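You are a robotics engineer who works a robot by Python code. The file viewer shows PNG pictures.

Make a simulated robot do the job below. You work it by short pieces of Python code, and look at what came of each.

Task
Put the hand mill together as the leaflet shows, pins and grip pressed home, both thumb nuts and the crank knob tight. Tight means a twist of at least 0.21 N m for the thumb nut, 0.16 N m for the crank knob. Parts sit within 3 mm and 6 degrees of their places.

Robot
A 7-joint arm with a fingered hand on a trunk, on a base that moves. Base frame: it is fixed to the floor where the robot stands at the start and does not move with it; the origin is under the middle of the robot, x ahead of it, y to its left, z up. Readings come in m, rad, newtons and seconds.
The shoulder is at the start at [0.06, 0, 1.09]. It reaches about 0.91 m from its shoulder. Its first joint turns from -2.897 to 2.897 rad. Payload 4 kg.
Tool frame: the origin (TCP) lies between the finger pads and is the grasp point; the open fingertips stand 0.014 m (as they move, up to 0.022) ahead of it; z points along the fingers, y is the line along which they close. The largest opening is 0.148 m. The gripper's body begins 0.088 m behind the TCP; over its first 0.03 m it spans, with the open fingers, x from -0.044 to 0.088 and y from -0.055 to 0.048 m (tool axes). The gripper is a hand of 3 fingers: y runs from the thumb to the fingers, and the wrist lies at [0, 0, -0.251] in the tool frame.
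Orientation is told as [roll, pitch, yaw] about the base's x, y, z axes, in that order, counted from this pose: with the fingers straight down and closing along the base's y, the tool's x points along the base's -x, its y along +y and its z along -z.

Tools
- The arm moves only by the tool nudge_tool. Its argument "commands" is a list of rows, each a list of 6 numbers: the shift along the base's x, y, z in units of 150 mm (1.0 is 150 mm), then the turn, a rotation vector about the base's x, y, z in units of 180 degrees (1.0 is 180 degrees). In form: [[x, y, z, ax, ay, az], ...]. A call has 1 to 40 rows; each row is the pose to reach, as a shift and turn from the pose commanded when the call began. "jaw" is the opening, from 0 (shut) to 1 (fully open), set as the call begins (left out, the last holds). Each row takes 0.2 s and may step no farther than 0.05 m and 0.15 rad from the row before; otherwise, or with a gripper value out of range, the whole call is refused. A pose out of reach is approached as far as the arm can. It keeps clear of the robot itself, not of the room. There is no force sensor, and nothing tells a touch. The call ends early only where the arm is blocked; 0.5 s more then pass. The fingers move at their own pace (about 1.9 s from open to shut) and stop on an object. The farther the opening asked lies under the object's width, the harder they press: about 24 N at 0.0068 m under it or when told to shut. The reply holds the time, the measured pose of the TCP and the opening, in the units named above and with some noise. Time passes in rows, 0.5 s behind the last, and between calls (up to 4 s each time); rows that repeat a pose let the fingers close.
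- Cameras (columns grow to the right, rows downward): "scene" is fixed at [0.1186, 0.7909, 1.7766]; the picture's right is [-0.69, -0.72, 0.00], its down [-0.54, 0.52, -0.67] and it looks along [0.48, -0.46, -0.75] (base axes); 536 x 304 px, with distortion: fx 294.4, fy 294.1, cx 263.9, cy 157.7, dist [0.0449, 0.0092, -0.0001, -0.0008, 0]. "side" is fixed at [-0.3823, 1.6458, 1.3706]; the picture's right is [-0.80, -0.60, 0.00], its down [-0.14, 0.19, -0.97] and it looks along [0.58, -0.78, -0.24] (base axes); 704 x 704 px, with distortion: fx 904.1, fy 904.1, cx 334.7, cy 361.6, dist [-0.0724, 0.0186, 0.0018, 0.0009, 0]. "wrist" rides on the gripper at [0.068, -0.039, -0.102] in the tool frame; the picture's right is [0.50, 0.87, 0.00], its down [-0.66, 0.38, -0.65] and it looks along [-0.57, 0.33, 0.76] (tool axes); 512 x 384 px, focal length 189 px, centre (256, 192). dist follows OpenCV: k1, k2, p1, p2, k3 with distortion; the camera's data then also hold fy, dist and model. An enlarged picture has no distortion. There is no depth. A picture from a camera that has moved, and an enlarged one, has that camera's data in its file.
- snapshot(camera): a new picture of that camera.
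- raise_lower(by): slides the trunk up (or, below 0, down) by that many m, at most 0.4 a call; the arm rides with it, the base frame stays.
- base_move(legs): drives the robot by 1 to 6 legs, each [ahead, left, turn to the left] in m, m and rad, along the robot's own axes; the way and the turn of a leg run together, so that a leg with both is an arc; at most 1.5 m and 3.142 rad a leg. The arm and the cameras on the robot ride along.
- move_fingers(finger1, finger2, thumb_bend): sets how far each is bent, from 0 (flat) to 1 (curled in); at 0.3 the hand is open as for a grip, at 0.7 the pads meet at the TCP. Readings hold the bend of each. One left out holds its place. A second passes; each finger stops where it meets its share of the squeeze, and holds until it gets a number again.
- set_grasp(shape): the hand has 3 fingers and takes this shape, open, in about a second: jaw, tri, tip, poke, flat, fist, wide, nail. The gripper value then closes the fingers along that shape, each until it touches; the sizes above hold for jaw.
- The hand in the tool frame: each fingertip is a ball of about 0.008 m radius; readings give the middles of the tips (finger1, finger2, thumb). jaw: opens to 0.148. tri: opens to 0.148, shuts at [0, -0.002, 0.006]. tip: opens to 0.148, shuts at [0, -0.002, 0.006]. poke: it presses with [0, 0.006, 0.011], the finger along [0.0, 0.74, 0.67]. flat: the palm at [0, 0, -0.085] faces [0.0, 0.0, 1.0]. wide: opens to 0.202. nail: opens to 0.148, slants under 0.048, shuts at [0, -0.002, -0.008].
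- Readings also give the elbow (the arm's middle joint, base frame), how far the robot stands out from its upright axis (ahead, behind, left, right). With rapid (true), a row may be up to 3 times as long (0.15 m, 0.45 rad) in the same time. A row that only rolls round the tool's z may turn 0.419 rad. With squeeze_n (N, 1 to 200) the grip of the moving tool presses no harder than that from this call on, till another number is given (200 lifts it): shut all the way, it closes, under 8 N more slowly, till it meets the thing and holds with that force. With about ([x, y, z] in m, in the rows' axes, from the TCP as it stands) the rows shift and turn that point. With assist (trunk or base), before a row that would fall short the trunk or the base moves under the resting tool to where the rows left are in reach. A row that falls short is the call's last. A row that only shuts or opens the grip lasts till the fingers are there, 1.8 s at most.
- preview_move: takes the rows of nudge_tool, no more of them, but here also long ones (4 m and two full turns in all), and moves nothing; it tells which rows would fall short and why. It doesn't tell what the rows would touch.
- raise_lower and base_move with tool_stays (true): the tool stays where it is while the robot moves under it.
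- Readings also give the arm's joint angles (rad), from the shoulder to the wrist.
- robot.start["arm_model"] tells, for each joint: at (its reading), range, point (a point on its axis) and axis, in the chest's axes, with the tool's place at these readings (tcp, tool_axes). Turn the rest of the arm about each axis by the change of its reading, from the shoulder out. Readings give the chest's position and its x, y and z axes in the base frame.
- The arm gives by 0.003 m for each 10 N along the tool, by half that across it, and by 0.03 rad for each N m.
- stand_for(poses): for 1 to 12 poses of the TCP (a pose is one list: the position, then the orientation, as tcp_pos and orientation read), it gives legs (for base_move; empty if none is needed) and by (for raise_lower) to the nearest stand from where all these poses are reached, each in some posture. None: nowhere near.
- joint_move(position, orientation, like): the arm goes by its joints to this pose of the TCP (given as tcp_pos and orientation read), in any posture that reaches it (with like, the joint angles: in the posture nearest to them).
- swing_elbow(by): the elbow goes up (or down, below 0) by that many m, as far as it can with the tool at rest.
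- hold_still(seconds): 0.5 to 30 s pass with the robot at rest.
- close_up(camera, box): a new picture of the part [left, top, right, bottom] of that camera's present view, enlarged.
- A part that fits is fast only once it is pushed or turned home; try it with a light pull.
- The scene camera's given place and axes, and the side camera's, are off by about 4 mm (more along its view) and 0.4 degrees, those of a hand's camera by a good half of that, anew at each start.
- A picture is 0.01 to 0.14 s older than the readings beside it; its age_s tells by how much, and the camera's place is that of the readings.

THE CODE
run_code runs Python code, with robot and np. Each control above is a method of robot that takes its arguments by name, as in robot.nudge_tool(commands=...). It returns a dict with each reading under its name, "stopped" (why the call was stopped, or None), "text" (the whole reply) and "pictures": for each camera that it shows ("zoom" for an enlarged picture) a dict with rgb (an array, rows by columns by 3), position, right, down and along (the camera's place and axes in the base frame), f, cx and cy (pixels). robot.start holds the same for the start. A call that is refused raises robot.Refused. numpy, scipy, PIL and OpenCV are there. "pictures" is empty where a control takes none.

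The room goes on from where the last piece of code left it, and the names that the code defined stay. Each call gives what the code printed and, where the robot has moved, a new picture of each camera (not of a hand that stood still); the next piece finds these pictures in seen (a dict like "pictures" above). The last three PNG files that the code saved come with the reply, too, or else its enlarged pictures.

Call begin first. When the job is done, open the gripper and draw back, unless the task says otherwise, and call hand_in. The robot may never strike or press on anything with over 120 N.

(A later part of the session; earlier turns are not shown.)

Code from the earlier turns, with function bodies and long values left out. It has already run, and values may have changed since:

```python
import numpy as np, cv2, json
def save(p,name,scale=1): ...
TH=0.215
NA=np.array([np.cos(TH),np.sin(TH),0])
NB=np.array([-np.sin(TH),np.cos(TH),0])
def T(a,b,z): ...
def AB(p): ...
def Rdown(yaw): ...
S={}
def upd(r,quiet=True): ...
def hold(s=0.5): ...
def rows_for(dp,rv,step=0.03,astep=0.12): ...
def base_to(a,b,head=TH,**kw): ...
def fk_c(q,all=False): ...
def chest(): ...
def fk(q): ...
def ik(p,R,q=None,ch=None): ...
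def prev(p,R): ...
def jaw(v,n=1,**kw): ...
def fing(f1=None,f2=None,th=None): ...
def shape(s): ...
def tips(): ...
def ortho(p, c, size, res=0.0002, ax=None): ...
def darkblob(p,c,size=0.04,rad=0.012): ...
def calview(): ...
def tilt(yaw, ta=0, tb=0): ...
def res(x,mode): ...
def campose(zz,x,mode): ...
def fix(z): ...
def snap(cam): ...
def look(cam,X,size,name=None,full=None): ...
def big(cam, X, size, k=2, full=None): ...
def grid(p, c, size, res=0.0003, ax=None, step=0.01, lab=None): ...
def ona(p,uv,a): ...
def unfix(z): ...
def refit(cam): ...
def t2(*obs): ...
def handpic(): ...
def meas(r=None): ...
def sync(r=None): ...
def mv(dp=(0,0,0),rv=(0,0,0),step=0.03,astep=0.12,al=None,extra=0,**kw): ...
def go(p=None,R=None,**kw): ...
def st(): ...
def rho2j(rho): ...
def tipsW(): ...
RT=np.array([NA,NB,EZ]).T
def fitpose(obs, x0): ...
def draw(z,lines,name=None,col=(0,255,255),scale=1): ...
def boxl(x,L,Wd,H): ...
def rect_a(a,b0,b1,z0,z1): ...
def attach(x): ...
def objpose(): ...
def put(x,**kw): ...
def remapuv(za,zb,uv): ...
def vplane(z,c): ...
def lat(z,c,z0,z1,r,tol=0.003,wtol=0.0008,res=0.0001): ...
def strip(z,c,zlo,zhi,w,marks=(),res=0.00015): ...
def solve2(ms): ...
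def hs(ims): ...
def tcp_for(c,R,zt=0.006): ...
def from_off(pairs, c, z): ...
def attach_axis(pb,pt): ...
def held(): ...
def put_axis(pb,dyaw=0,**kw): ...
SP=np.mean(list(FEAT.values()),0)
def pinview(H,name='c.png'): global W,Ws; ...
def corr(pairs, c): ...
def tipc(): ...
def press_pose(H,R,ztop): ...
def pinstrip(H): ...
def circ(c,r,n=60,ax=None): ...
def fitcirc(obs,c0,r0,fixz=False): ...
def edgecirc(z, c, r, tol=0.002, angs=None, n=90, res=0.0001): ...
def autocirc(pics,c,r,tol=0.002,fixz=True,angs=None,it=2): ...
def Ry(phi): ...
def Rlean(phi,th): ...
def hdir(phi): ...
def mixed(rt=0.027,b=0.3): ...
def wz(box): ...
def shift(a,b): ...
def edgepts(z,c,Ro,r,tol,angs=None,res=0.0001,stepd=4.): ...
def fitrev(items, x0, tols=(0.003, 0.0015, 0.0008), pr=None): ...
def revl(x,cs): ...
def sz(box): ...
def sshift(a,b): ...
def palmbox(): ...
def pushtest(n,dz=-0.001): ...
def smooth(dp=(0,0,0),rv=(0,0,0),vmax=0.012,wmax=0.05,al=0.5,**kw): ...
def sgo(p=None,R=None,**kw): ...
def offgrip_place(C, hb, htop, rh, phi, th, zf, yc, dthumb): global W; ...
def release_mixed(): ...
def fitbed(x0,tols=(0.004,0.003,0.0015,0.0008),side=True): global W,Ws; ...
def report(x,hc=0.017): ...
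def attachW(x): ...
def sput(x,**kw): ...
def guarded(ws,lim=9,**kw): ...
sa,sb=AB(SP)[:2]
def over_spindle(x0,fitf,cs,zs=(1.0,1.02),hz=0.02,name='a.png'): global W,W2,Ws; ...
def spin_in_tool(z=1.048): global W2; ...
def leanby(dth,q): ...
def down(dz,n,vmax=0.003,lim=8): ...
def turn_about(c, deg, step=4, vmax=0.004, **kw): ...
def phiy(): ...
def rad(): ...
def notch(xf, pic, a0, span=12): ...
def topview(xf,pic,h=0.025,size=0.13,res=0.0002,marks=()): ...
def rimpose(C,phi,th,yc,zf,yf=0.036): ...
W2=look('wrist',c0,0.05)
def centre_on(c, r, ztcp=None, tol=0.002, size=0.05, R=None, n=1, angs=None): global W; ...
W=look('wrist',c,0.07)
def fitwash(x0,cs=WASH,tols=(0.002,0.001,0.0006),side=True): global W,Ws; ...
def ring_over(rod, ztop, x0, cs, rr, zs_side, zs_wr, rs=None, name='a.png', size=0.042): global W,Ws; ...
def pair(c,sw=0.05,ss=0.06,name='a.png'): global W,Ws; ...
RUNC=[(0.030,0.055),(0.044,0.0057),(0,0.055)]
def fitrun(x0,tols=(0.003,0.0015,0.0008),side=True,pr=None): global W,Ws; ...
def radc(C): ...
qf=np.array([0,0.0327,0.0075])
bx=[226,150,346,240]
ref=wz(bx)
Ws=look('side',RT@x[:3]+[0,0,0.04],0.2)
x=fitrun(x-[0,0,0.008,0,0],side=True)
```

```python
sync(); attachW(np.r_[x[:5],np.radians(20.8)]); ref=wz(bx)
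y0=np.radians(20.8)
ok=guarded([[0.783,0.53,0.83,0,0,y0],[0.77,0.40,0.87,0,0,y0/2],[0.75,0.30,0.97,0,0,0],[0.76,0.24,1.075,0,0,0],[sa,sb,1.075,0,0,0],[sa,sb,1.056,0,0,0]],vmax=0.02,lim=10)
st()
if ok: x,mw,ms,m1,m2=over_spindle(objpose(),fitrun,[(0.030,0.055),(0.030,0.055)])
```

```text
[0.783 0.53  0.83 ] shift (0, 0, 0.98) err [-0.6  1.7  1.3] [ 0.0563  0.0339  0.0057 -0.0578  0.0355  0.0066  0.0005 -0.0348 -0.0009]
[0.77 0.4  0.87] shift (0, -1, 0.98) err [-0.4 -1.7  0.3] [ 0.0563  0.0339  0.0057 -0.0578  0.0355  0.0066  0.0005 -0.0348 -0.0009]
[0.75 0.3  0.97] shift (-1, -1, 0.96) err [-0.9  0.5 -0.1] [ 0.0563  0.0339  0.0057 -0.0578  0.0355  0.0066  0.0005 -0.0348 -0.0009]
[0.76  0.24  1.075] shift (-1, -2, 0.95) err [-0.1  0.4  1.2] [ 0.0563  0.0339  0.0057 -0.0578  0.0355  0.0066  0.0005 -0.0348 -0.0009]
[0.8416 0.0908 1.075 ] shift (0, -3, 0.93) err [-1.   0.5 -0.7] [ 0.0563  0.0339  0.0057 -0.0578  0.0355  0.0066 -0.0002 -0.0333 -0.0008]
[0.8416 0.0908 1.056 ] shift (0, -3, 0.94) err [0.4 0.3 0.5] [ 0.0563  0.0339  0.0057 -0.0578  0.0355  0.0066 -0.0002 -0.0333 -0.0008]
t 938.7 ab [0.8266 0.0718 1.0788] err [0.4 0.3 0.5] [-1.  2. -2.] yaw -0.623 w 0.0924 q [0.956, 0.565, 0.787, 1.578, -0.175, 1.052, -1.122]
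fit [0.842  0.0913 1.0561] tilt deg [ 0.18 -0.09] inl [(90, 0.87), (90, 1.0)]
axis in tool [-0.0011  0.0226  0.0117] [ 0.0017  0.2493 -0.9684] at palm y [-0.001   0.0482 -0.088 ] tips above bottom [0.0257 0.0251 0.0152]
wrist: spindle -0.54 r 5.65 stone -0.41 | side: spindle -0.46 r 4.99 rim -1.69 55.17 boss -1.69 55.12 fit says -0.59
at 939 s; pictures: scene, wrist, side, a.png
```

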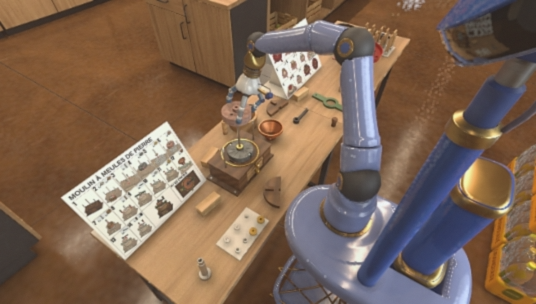

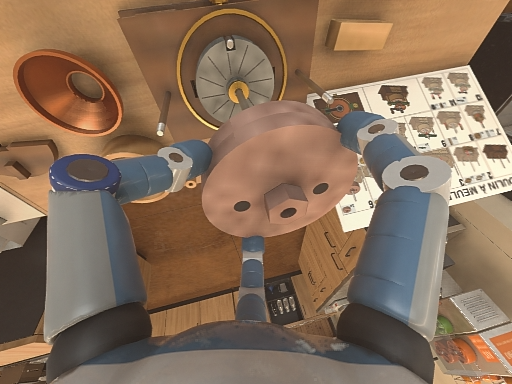

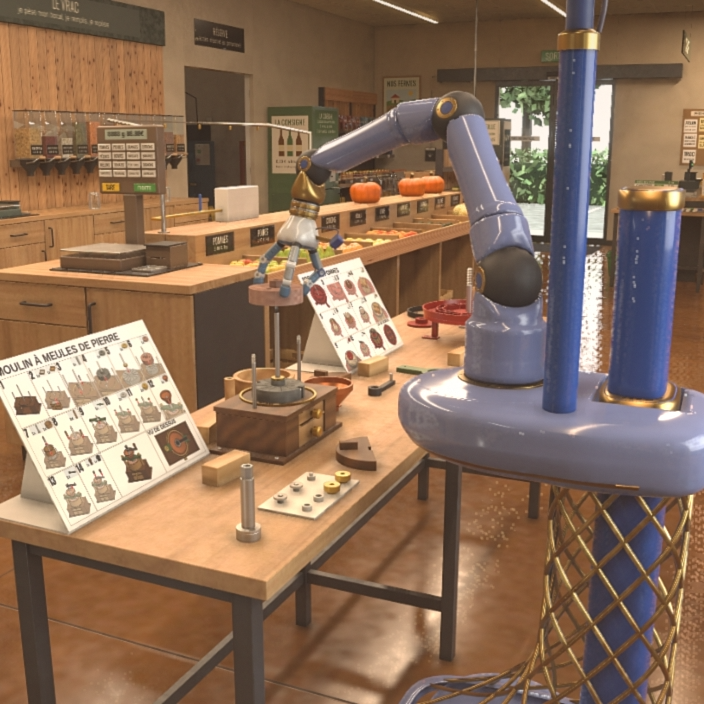

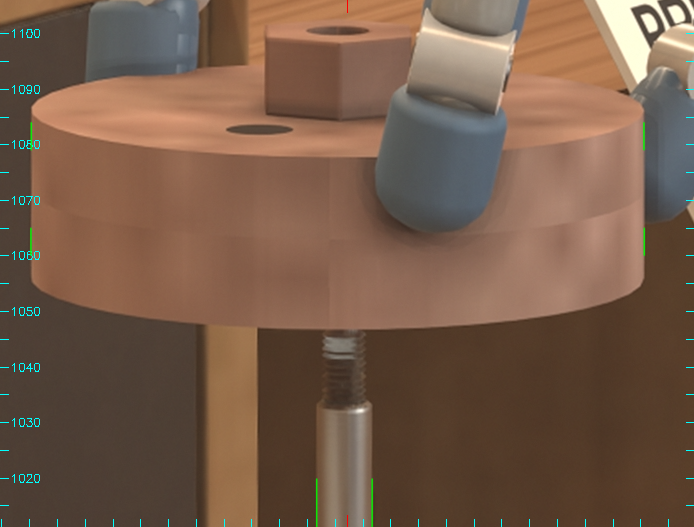

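```python
smooth(0.0011*ms['e']+[0,0,-0.015],vmax=0.003,al=0); print(shift(ref,wz(bx)),S['err'].round(1))
def over2(x0,name='a.png',zw=(0.91,0.935)):
    global W,Ws,W2
    x=fitrun(x0,tols=(0.003,0.002,0.001,0.0008),side=False); report(x,0.025)
    mw=lat(W,SP,zw[0],zw[1],0.005,tol=0.004,wtol=0.0005); ew=mw['e']
    Ws=look('side',np.r_[SP[:2],x[2]],0.13); ms=lat(Ws,SP,x[2]-0.035,x[2]-0.02,0.005); m1=lat(Ws,SP,x[2]+0.004,x[2]+0.012,0.055,tol=0.004); m2=lat(Ws,SP,x[2]+0.02,x[2]+0.028,0.055,tol=0.004)
    print('wrist: spindle',round(mw['off']*1e3,2),'r',round(mw['r']*1e3,2),'stone',round((RT@x[:3]-SP)@ew*1e3,2),'| side: spindle',round(ms['off']*1e3,2),'r',round(ms['r']*1e3,2),'rim',round(m1['off']*1e3,2),round(m1['r']*1e3,2),round(m2['off']*1e3,2))
    L=lambda m:[[m['c']+m[k]*m['e']+[0,0,dz] for dz in (m['z0']-m['c'][2],m['z1']-m['c'][2])] for k in ('xl','xr')]
    save(hs([draw(W,revl(x,RUNC)+L(mw)),strip(Ws,SP,x[2]-0.045,x[2]+0.06,0.125,[ms,m1,m2],res=0.0002)]),name)
    return x,mw,ms,m1
x,mw,ms,m1=over2(objpose(),zw=(0.915,0.935))
```

```text
(0, -3, 0.94) [-0.4 -1.4  0.1]
fit [0.8404 0.0892 1.041 ] tilt deg [ 0.13 -0.15] inl [(90, 0.88), (90, 1.0)]
axis in tool [-0.0011  0.0245  0.004 ] [ 0.0014  0.2493 -0.9684] at palm y [-0.001   0.0482 -0.088 ] tips above bottom [0.0257 0.0251 0.0152]
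wrist: spindle 0.87 r 4.99 stone 1.16 | side: spindle -0.46 r 4.99 rim 0.11 55.13 0.16
at 941 s; pictures: scene, wrist, side, a.png
```

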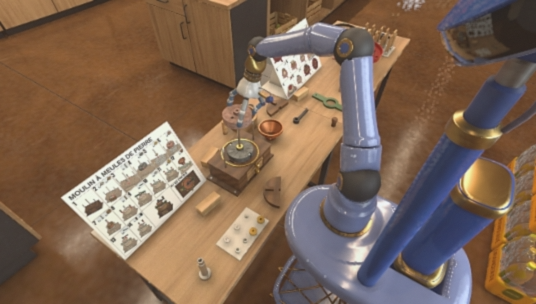

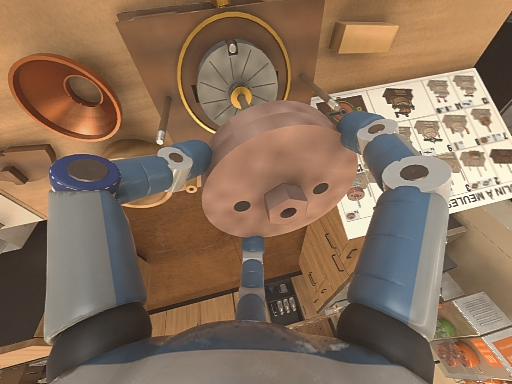

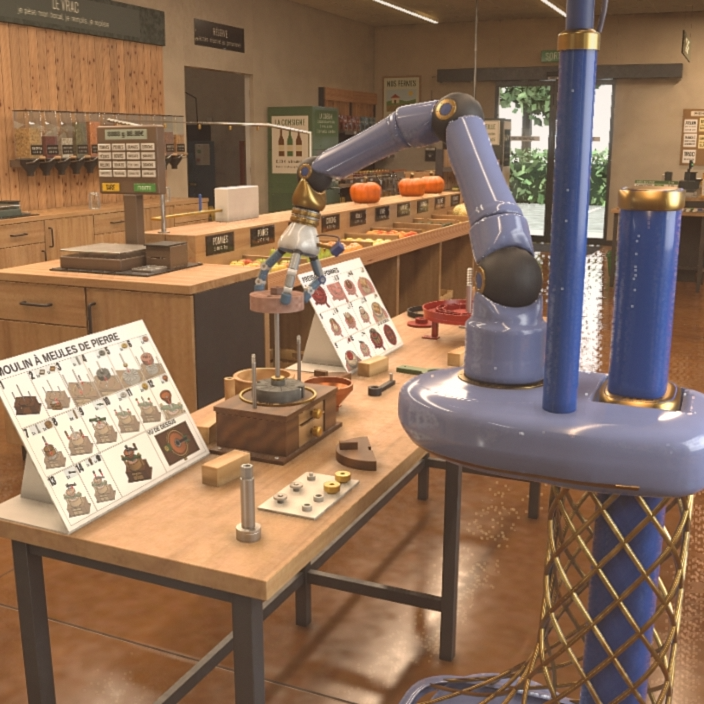

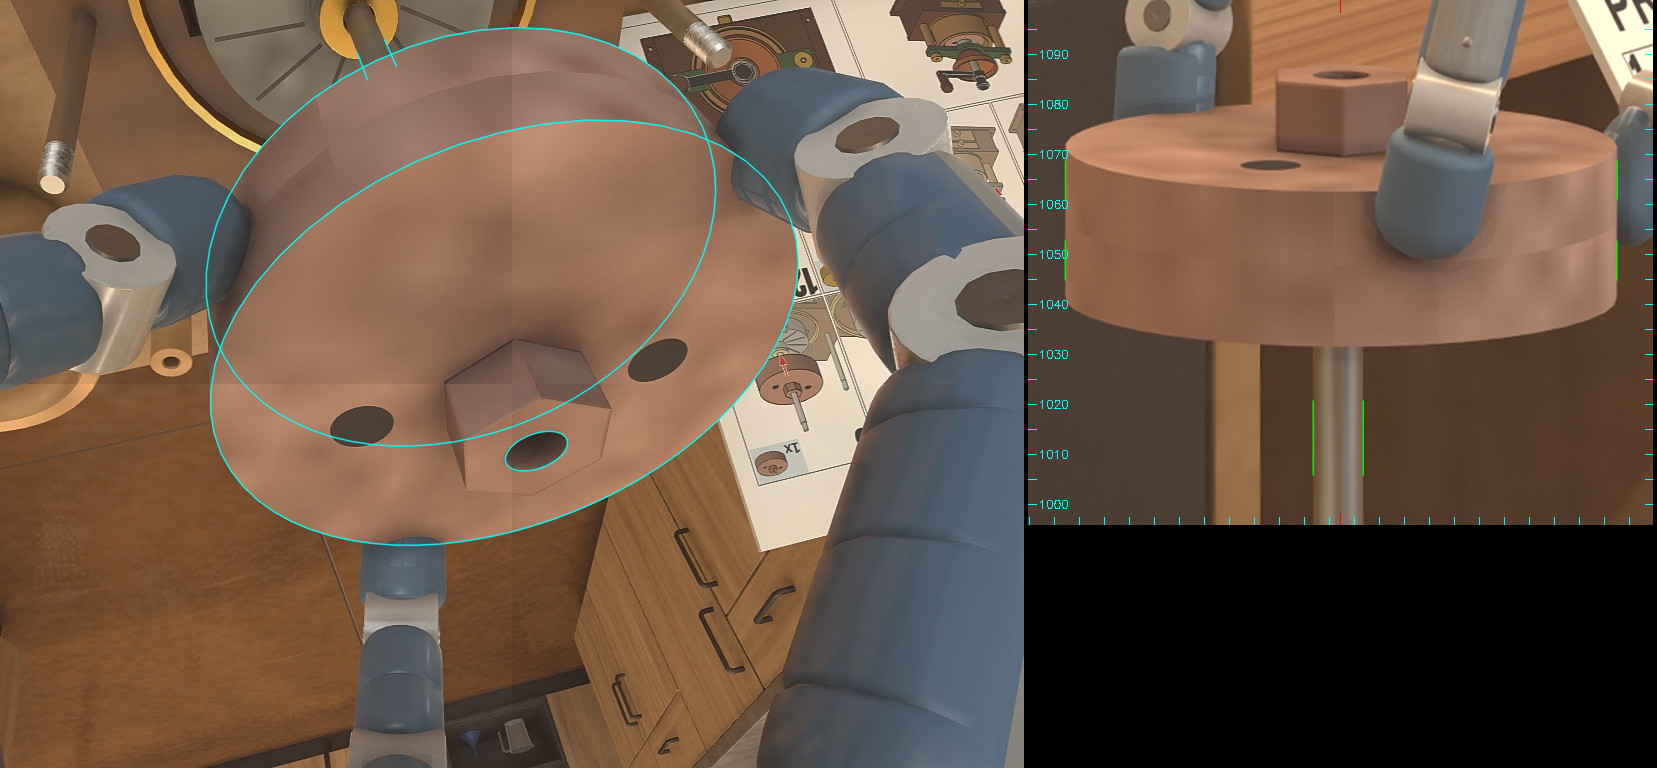

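```python
smooth(-0.0005*ms['e']-0.0002*mw['e']+[0,0,-0.006],vmax=0.002,al=0); print(shift(ref,wz(bx)),S['err'].round(1))
ref=wz(bx); ok=down(-0.006,5,vmax=0.002,lim=8)
x=fitrun(np.r_[sa,sb,S['mp'][2]-0.0225,0,0],side=True); report(x,0.025)
save(hs([draw(W,revl(x,RUNC))[::2,::2],draw(Ws,revl(x,RUNC))]),'a.png')
```

```text
(0, -3, 0.94) [0.3 0.4 0. ]
z 1.051 shift (0, 0, 1.0) err [-0.2 -1.4 -0.6] [-2. -0.  0.] (array([-0.001 ,  0.0499, -0.088 ]), np.float64(14.6))
z 1.0458 shift (0, 0, 0.99) err [ 1.2 -1.   0.3] [-1. -0. -1.] (array([-0.    ,  0.0487, -0.088 ]), np.float64(14.63))
z 1.04 shift (0, 0, 0.99) err [ 1.3 -0.4  0.5] [-1.  0. -0.] (array([-0.0002,  0.0482, -0.088 ]), np.float64(14.63))
z 1.0339 shift (-1, 0, 0.99) err [-0.5 -0.5  0.4] [-0. -1. -1.] (array([-0.0016,  0.0495, -0.088 ]), np.float64(14.69))
z 1.0274 shift (0, -1, 0.56) err [-0.7 -1.9 -0.1] [-1.  1. -1.] (array([-0.0009,  0.0506, -0.088 ]), np.float64(14.6))
HALT
fit [0.8423 0.0894 1.0041] tilt deg [0.14 0.43] inl [(90, 0.64), (90, 0.32), (28, 0.82), (20, 1.0), (90, 0.97)]
axis in tool [-0.0026  0.0257  0.005 ] [-0.006   0.2543 -0.9671] at palm y [-0.0032  0.0502 -0.088 ] tips above bottom [0.026  0.0262 0.0156]
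at 948 s; pictures: scene, wrist, side, a.png
```

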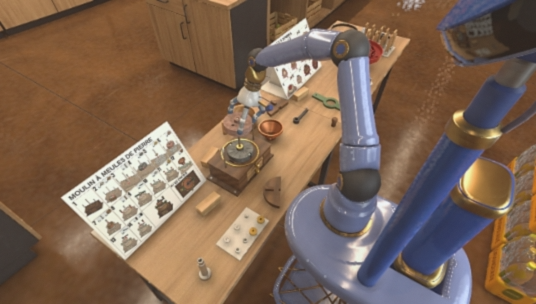

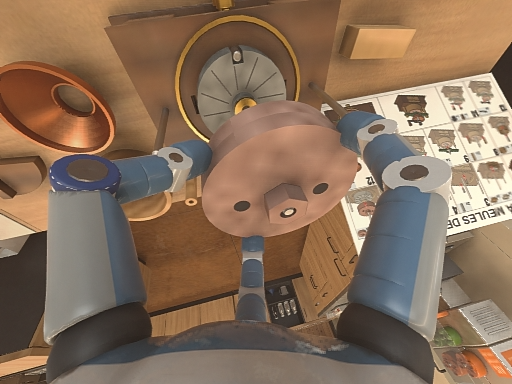

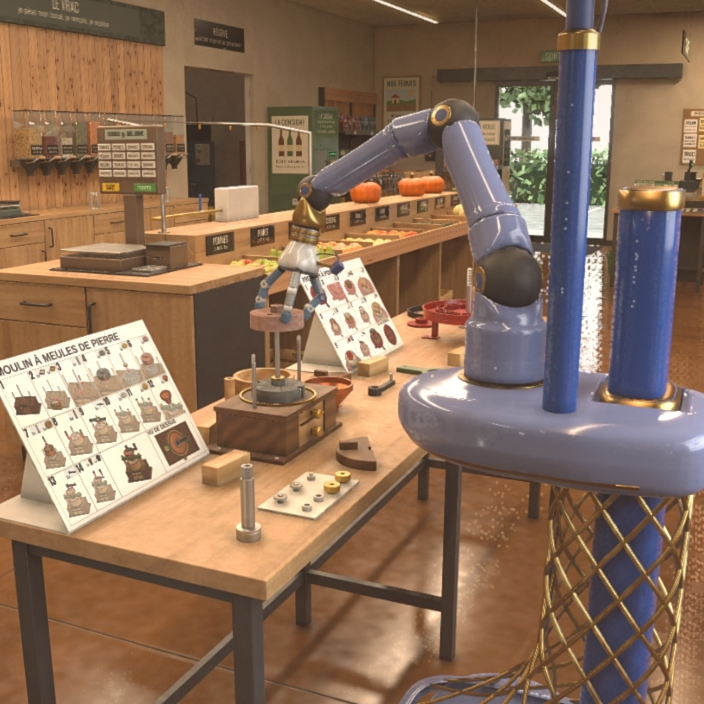

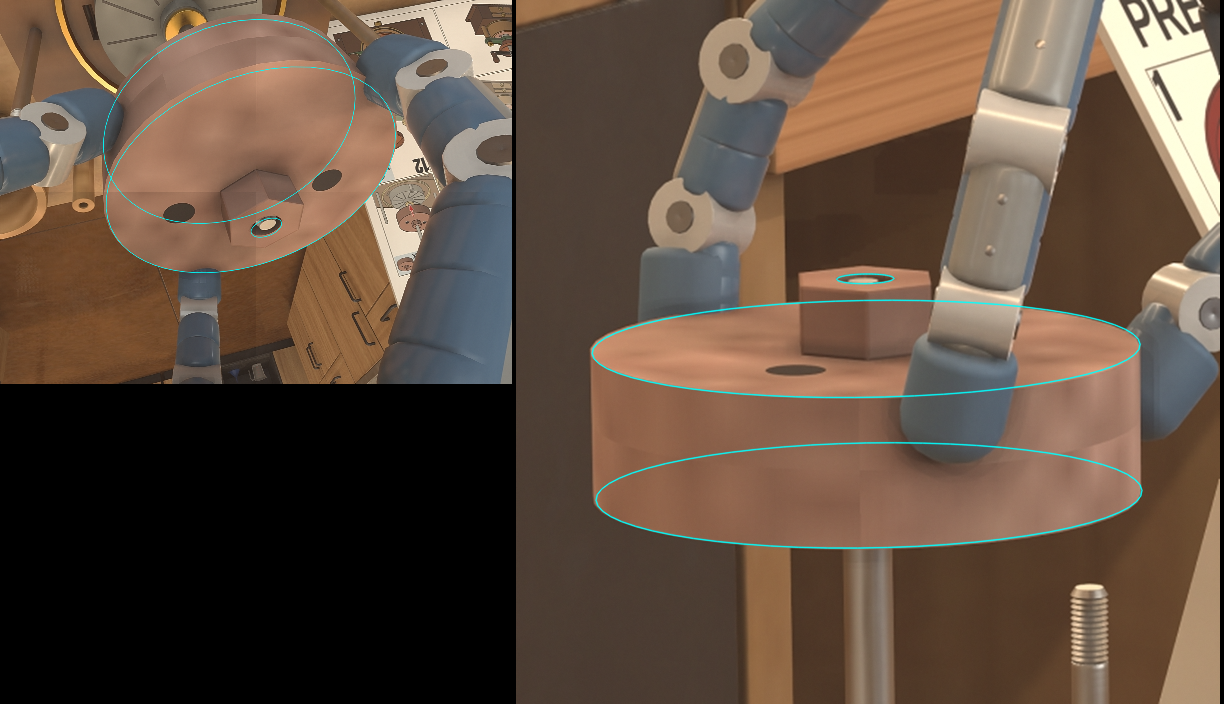

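```python
bx=[194,170,290,242]; ref=wz(bx)
ok=down(-0.015,3,vmax=0.004,lim=8)
qh=np.array([-0.001,0.0255,0.001])
leanby(2.8,qh); print(spin_in_tool(),S['err'].round(1),S['erot'].round(0),shift(ref,wz(bx))); ref=wz(bx)
if ok: ok=down(-0.008,3,vmax=0.003,lim=12)
Ws=look('side',np.r_[SP[:2],1.0],0.22,'a.png')
```

```text
z 1.0118 shift (0, 0, 1.0) err [-0.  -1.  -0.7] [-2.  0. -1.] (array([-0.001 ,  0.0494, -0.088 ]), np.float64(14.6))
z 0.9964 shift (0, 0, 0.99) err [ 0.3  0.1 -1.1] [-2. -0. -1.] (array([-0.0014,  0.0484, -0.088 ]), np.float64(14.61))
z 0.9818 shift (0, -1, 0.99) err [ 0.3 -1.7 -0.8] [-2. -0. -1.] (array([-0.0003,  0.0499, -0.088 ]), np.float64(14.61))
(array([-0.0012,  0.0543, -0.088 ]), np.float64(17.56)) [-0.4 -0.5  0.1] [3. 2. 1.] (1, -1, 0.99)
z 0.9742 shift (1, 0, 1.0) err [-0.5 -0.6  0.8] [2. 2. 1.] (array([-0.0012,  0.0544, -0.088 ]), np.float64(17.52))
z 0.9653 shift (1, -1, 0.99) err [ 0.1 -0.8 -0. ] [2. 3. 1.] (array([-0.0005,  0.0541, -0.088 ]), np.float64(17.5))
z 0.957 shift (2, -1, 0.99) err [-0.2 -1.2 -0.3] [2. 2. 1.] (array([-0.0007,  0.0546, -0.088 ]), np.float64(17.5))
at 960 s; pictures: scene, wrist, side, a.png
```

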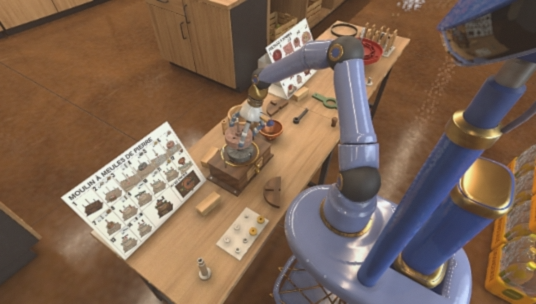

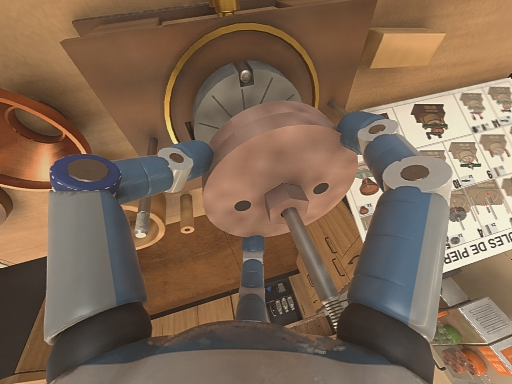

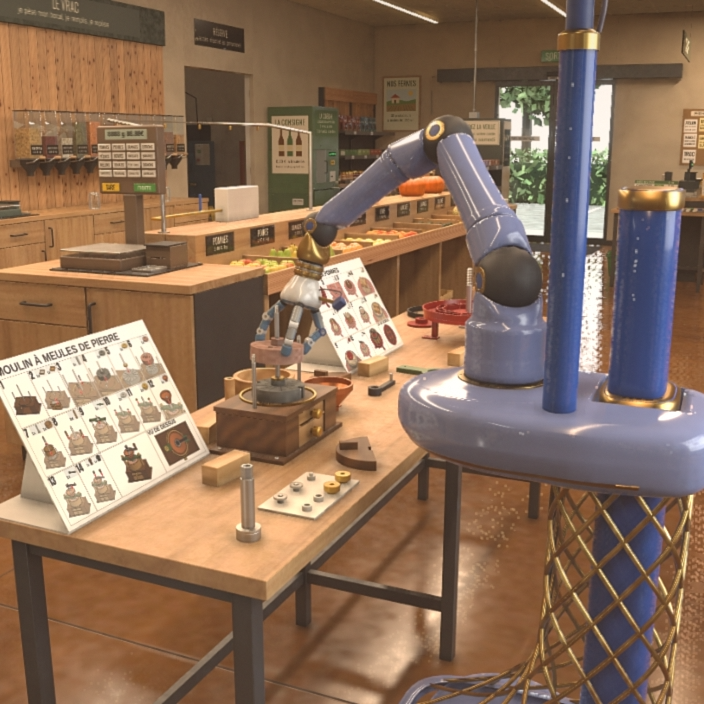

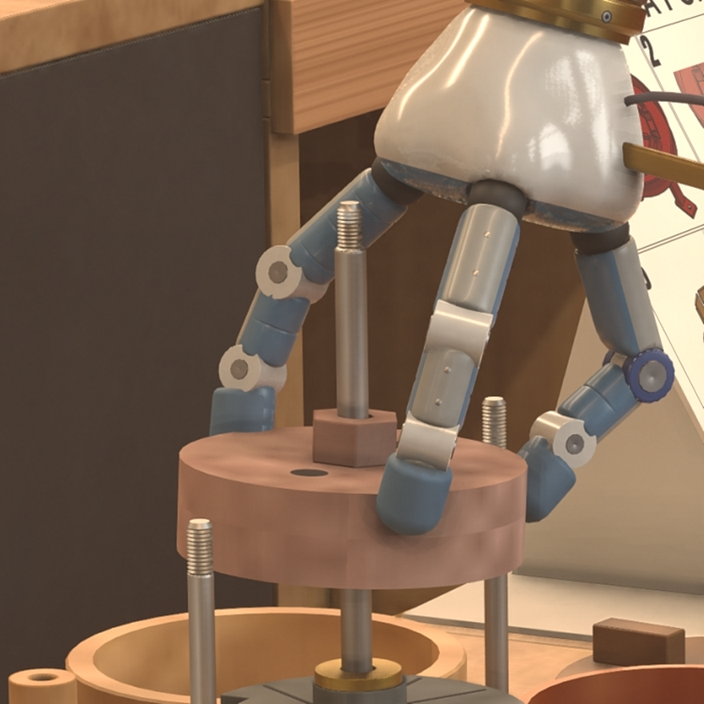

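```python
ok=down(-0.009,5,vmax=0.003,lim=12)
if ok:
    leanby(-1.5,qh); ok=down(-0.003,3,vmax=0.001,lim=20)
x=fitrun(np.r_[sa,sb,S['mp'][2]-0.0225,0.02,-0.015],side=True); report(x,0.025)
save(hs([draw(W,revl(x,RUNC))[::2,::2],draw(Ws,revl(x,RUNC))]),'a.png')
```

```text
z 0.9486 shift (2, -2, 1.0) err [ 0.1 -1.5  0.2] [3. 2. 1.] (array([-0.0003,  0.0548, -0.088 ]), np.float64(17.56))
z 0.9407 shift (1, -3, 1.0) err [-0.1 -1.3  1.4] [3. 3. 1.] (array([-0.0005,  0.0547, -0.088 ]), np.float64(17.52))
z 0.9318 shift (0, -4, 0.99) err [-0.5 -0.6  1.4] [2. 2. 1.] (array([-0.0013,  0.0543, -0.088 ]), np.float64(17.52))
z 0.923 shift (2, -4, 0.99) err [ 0.2 -0.8  1.7] [2. 2. 1.] (array([-0.0006,  0.0541, -0.088 ]), np.float64(17.51))
z 0.9117 shift (4, -1, 1.0) err [-0.6  0.1 -0.7] [ 2.  4. -1.] (array([-0.0016,  0.0537, -0.088 ]), np.float64(17.42))
z 0.9099 shift (1, -5, 0.99) err [-0.4 -1.4 -0. ] [2. 1. 1.] (array([-0.0008,  0.0525, -0.088 ]), np.float64(16.08))
z 0.9075 shift (-1, -7, 0.99) err [ 0.3 -0.9  0.5] [ 1. -0. -1.] (array([-0.0006,  0.0516, -0.088 ]), np.float64(16.06))
z 0.9052 shift (2, -3, 0.99) err [-0.5 -1.1  1.3] [-1.  0. -0.] (array([-0.0013,  0.0521, -0.088 ]), np.float64(15.93))
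fit [0.8417 0.091  0.8822] tilt deg [ 1.04 -1.1 ] inl [(90, 0.93), (90, 0.77), (28, 0.79), (20, 0.9), (90, 0.73)]
axis in tool [-0.0012  0.025   0.005 ] [ 0.0061  0.2493 -0.9684] at palm y [-0.0006  0.049  -0.088 ] tips above bottom [0.0268 0.0267 0.016 ]
at 972 s; pictures: scene, wrist, side, a.png
```

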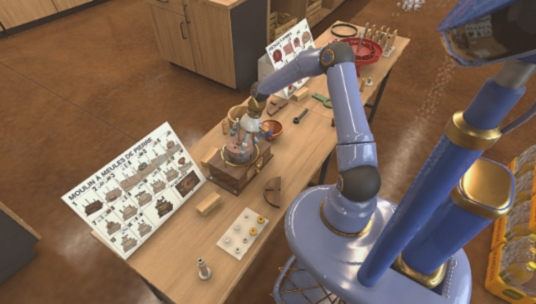

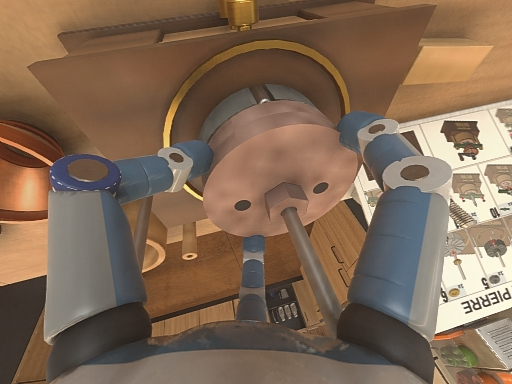

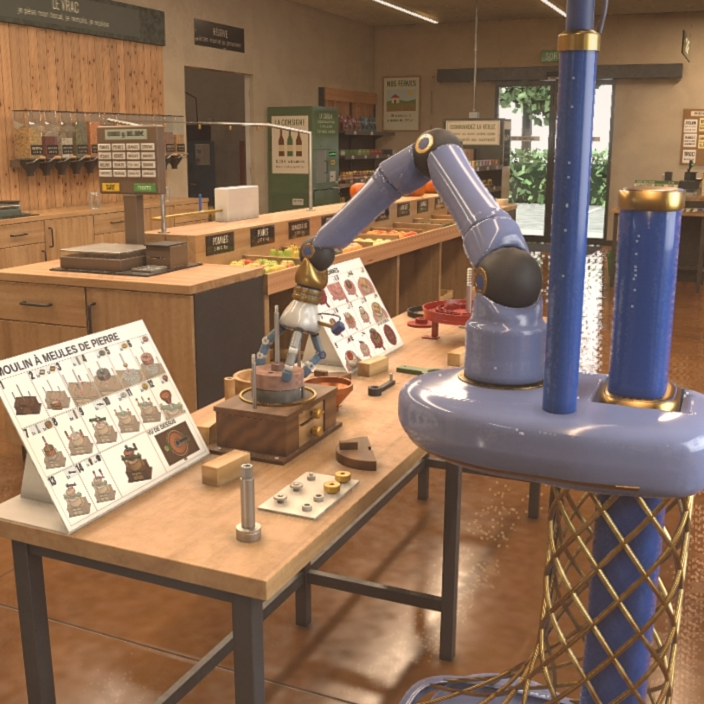

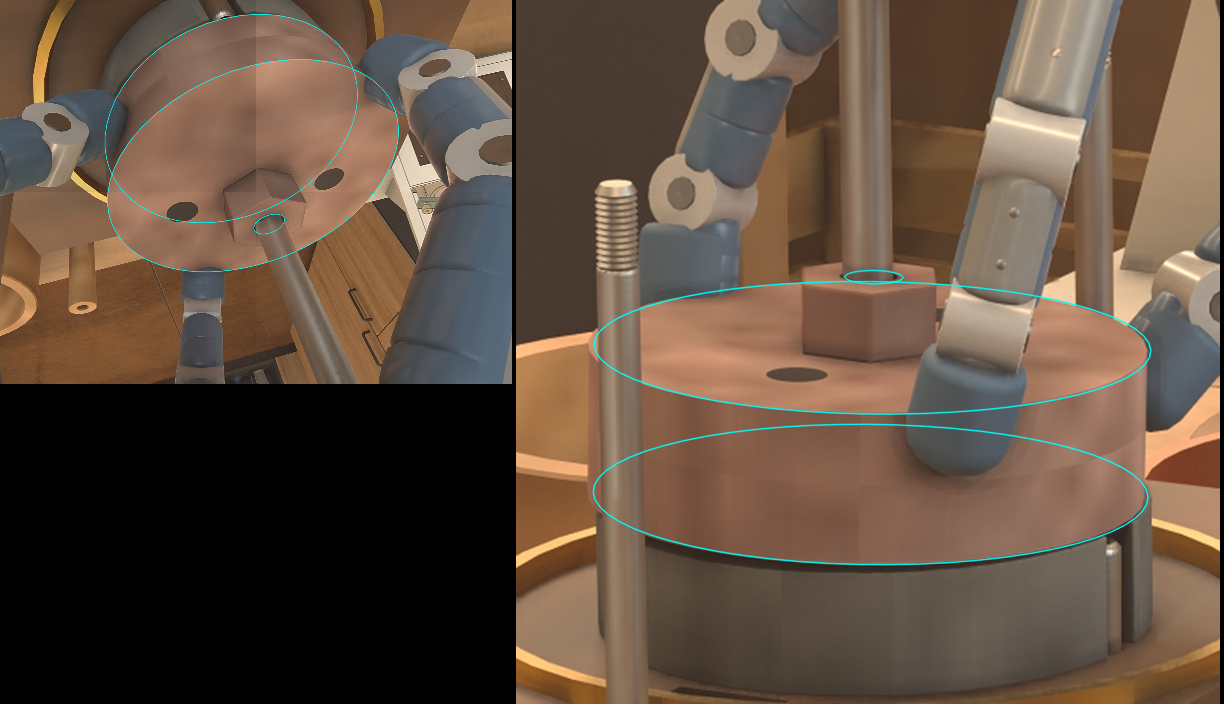

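```python
smooth((0,0,-0.001),al=0); jaw(0.95); hold(); print(rad())
smooth([0,0,0.04]-0.006*hdir(54),vmax=0.008)
x=fitrun(np.r_[sa,sb,0.8817,0,0],side=True)
save(hs([topview(x,W,h=0.030,marks=(90,270)),draw(Ws,revl(x,RUNC))]),'a.png')
mv([0,0,0.15]-0.01*hdir(54),step=0.025); st()
```

```text
([(0.0719, 0.9077), (0.0703, 0.9084), (0.0993, 0.876)], array([ 0.5, -1.7, -0.6]))
fit [0.8423 0.0917 0.8814] tilt deg [-0.14 -0.24] inl [(90, 0.76), (90, 0.64), (28, 0.96), (20, 0.95), (90, 0.93)]
t 978.9 ab [0.8163 0.0577 1.0922] err [-0.1 -1.  -0.7] [-0.  0. -0.] yaw -0.622 w 0.1417 q [1.031, 0.548, 0.827, 1.578, -0.147, 1.08, -1.168]
at 979 s; pictures: scene, wrist, side, a.png
```

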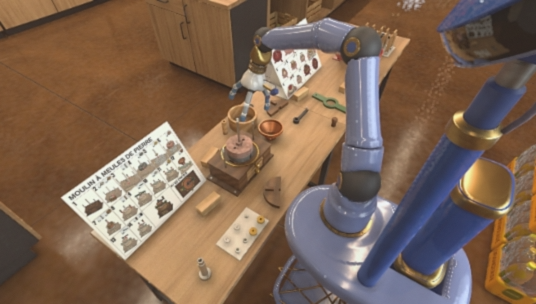

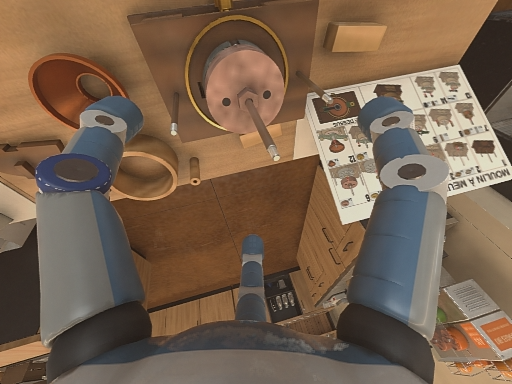

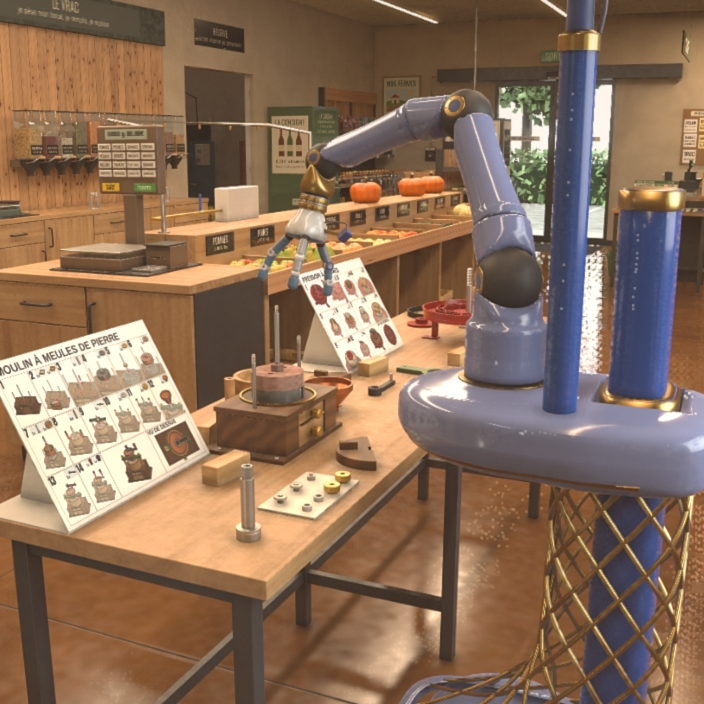

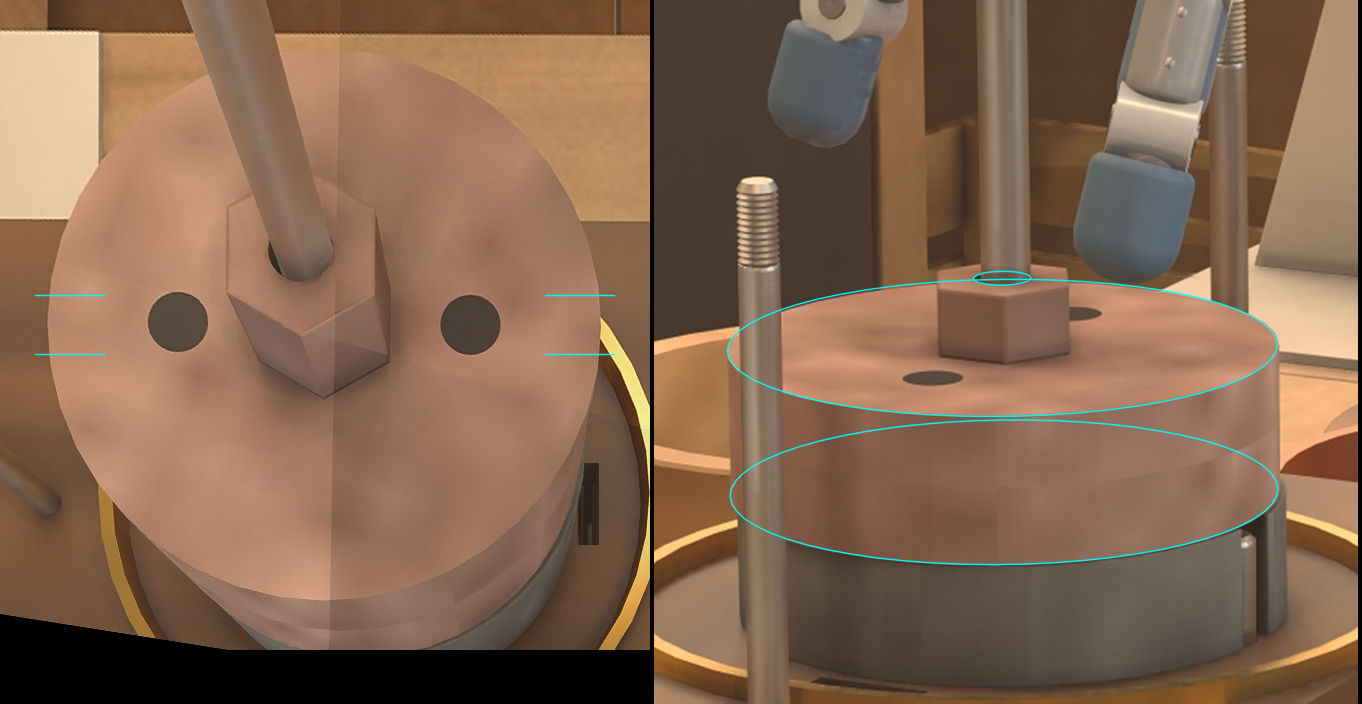

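```python
shape('jaw'); jaw(rho2j(0.032))
go(T(0.72,0.25,1.10),Rdown(TH)); go(T(0.657,0.535,0.97),Rdown(TH)); go(T(0.657,0.535,0.93),Rdown(TH)); st()
CS=T(0.657,0.535,0.7606)
Ws=look('side',CS+[0,0,0.065],0.15); W=look('wrist',CS+[0,0,0.07],0.15)
mw=lat(W,CS,0.80,0.85,0.0105,tol=0.005); ms=lat(Ws,CS,0.80,0.85,0.0105,tol=0.005); print(mw['off'],mw['r'],ms['off'],ms['r'])
CS=from_off([(W,mw['off']),(Ws,ms['off'])],CS,0.7606); print(AB(CS))
save(hs([draw(W,[],scale=1.8),strip(Ws,CS,0.755,0.895,0.06,[ms],res=0.0002)]),'a.png')
```

```text
t 987.9 ab [0.6571 0.5348 0.9301] err [ 0.1 -0.2  0.1] [1. 1. 2.] yaw 0.002 w 0.0472 q [-0.218, 0.749, 0.764, 1.826, -0.675, 0.85, -0.236]
-0.0008066018328652625 0.010539224308165887 -0.000602977223630328 0.011061224847690265
[0.6571 0.536  0.7606]
at 988 s; pictures: scene, wrist, side, a.png
```

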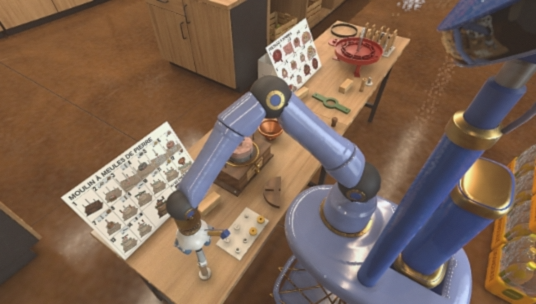

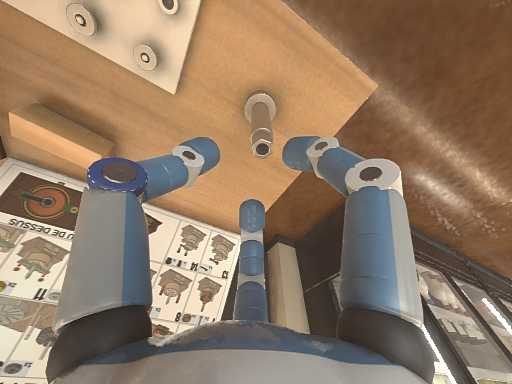

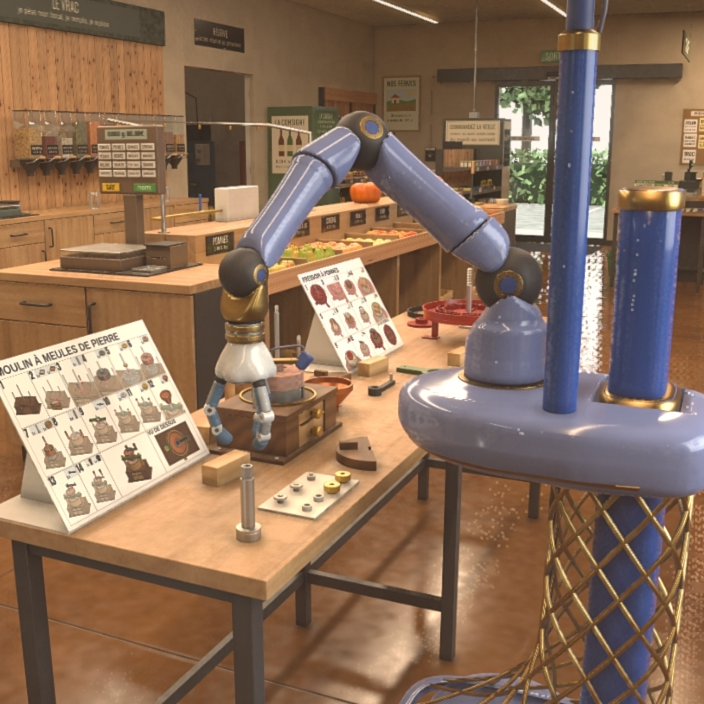

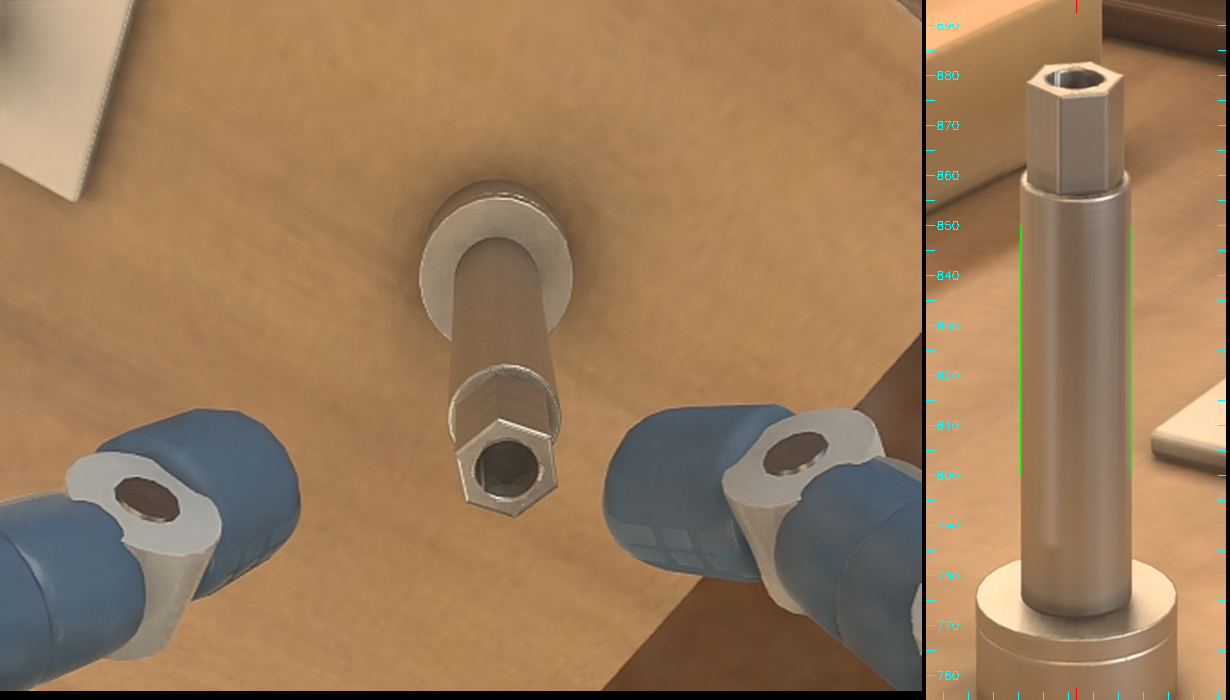

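```python
mw=lat(W,CS,0.80,0.85,0.011,tol=0.012,wtol=0.0005); ms=lat(Ws,CS,0.80,0.85,0.011,tol=0.005); print(mw['off'],mw['r'],ms['off'],ms['r'])
CS=from_off([(W,mw['off']),(Ws,ms['off'])],CS,0.7606); print(AB(CS))
mv(np.r_[(CS-S['mp'])[:2],-0.02],step=0.01)
W=look('wrist',CS+[0,0,0.11],0.05); Ws=look('side',CS+[0,0,0.065],0.15)
c,r,q=autocirc([W,Ws],CS+[0,0,0.119],0.0057,tol=0.002,fixz=False); print(AB(c),r,q)
def hexl(c,af,ang):
    t=np.radians(ang+np.arange(7)*60); return np.array(c)+af/np.sqrt(3)*(np.cos(t)[:,None]*NA+np.sin(t)[:,None]*NB)
save(hs([grid(W,c,(0.03,0.03),0.00005,step=0.005),strip(Ws,CS,0.755,0.895,0.06,res=0.0002)]),'a.png')
```

```text
-0.007607862047823413 0.010806686838744656 4.1046564547286835e-07 0.011055762081869548
[0.6532 0.5425 0.7606]
[0.6528 0.543  0.8808] 0.006383818399446298 0.5138121546961326
at 989 s; pictures: scene, wrist, side, a.png
```

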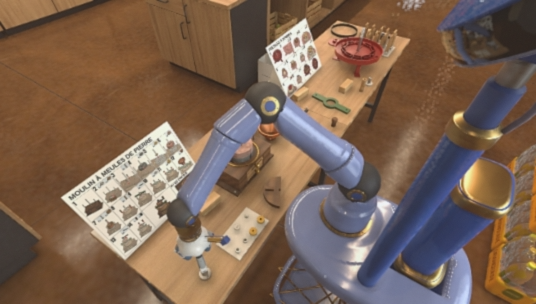

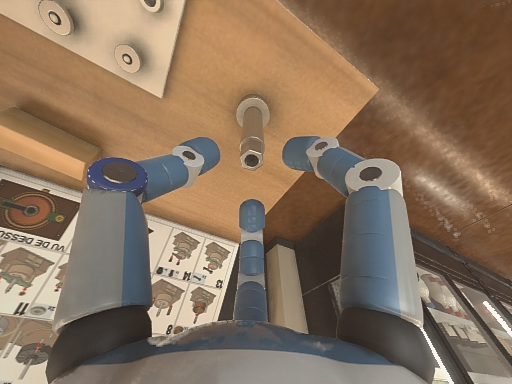

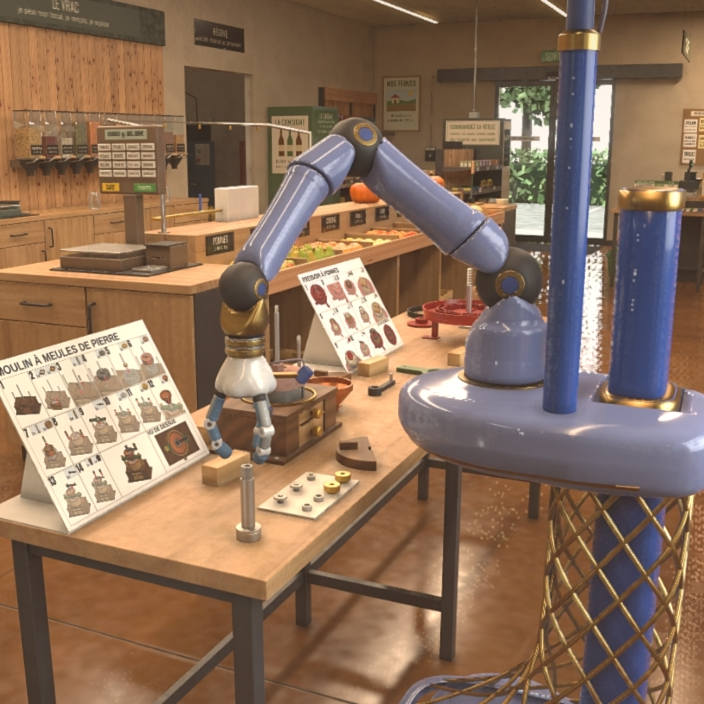

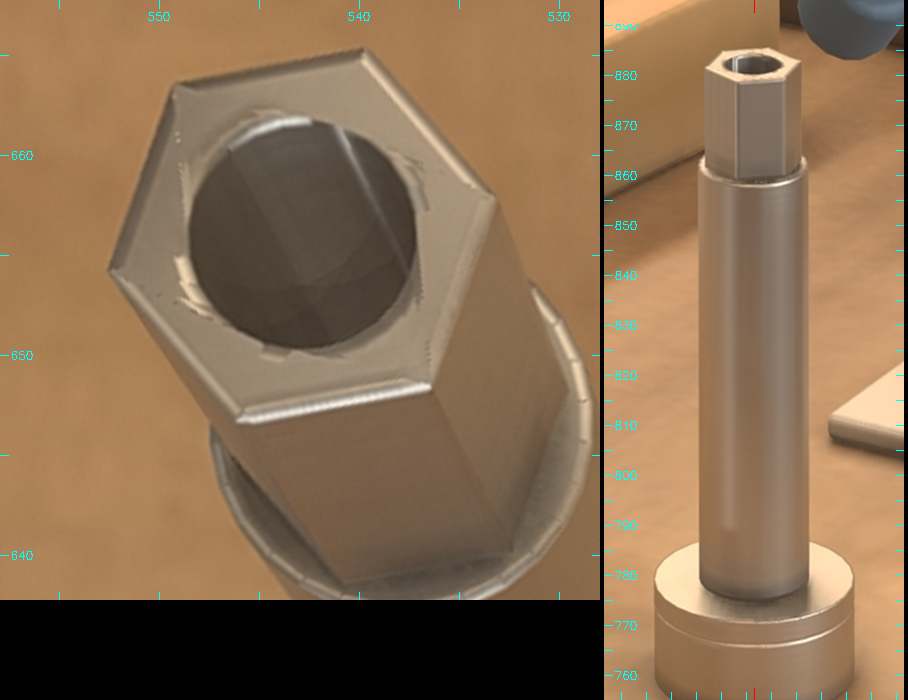

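```python
jaw(rho2j(0.026))
go(T(0.655,0.543,0.90),Ry(70.9))
c=centre_on(T(0.656,0.543,0.8808),0.0057,0.885,tol=0.002,size=0.035)
c=centre_on(c,0.0057,0.8765,tol=0.0015,size=0.035)
pair(c,0.06,0.08)
jaw(0,squeeze_n=200); hold(); print(tips().ravel(),S['grip_width'])
smooth((0,0,0.03),vmax=0.005); print(tips().ravel()); st()
W=look('wrist',c+[0,0,0.01],0.07); Ws=look('side',c+[0,0,-0.02],0.17); save(hs([draw(W,[],scale=1.5),draw(Ws,[])]),'b.png')
```

```text
circle [0.656  0.5429 0.8808] 0.0059 0.91 off [1.3 0.4 0. ]
circle [0.6549 0.5427 0.8808] 0.0058 0.96 off [-0.9  0.   0. ]
[ 0.0135  0.0071  0.0051 -0.0114  0.0073  0.0051  0.0004 -0.0137  0.0052] 0.0127
[ 0.0135  0.0071  0.0051 -0.0115  0.006   0.0053 -0.0001 -0.0117  0.0053]
t 997.5 ab [0.6566 0.5444 0.9061] err [ 1.4  1.3 -0.2] [1. 2. 1.] yaw -0.333 w 0.0128 q [-0.326, 0.768, 0.639, 1.806, -0.627, 0.78, 0.075]
at 997 s; pictures: scene, wrist, side, a.png, b.png
```

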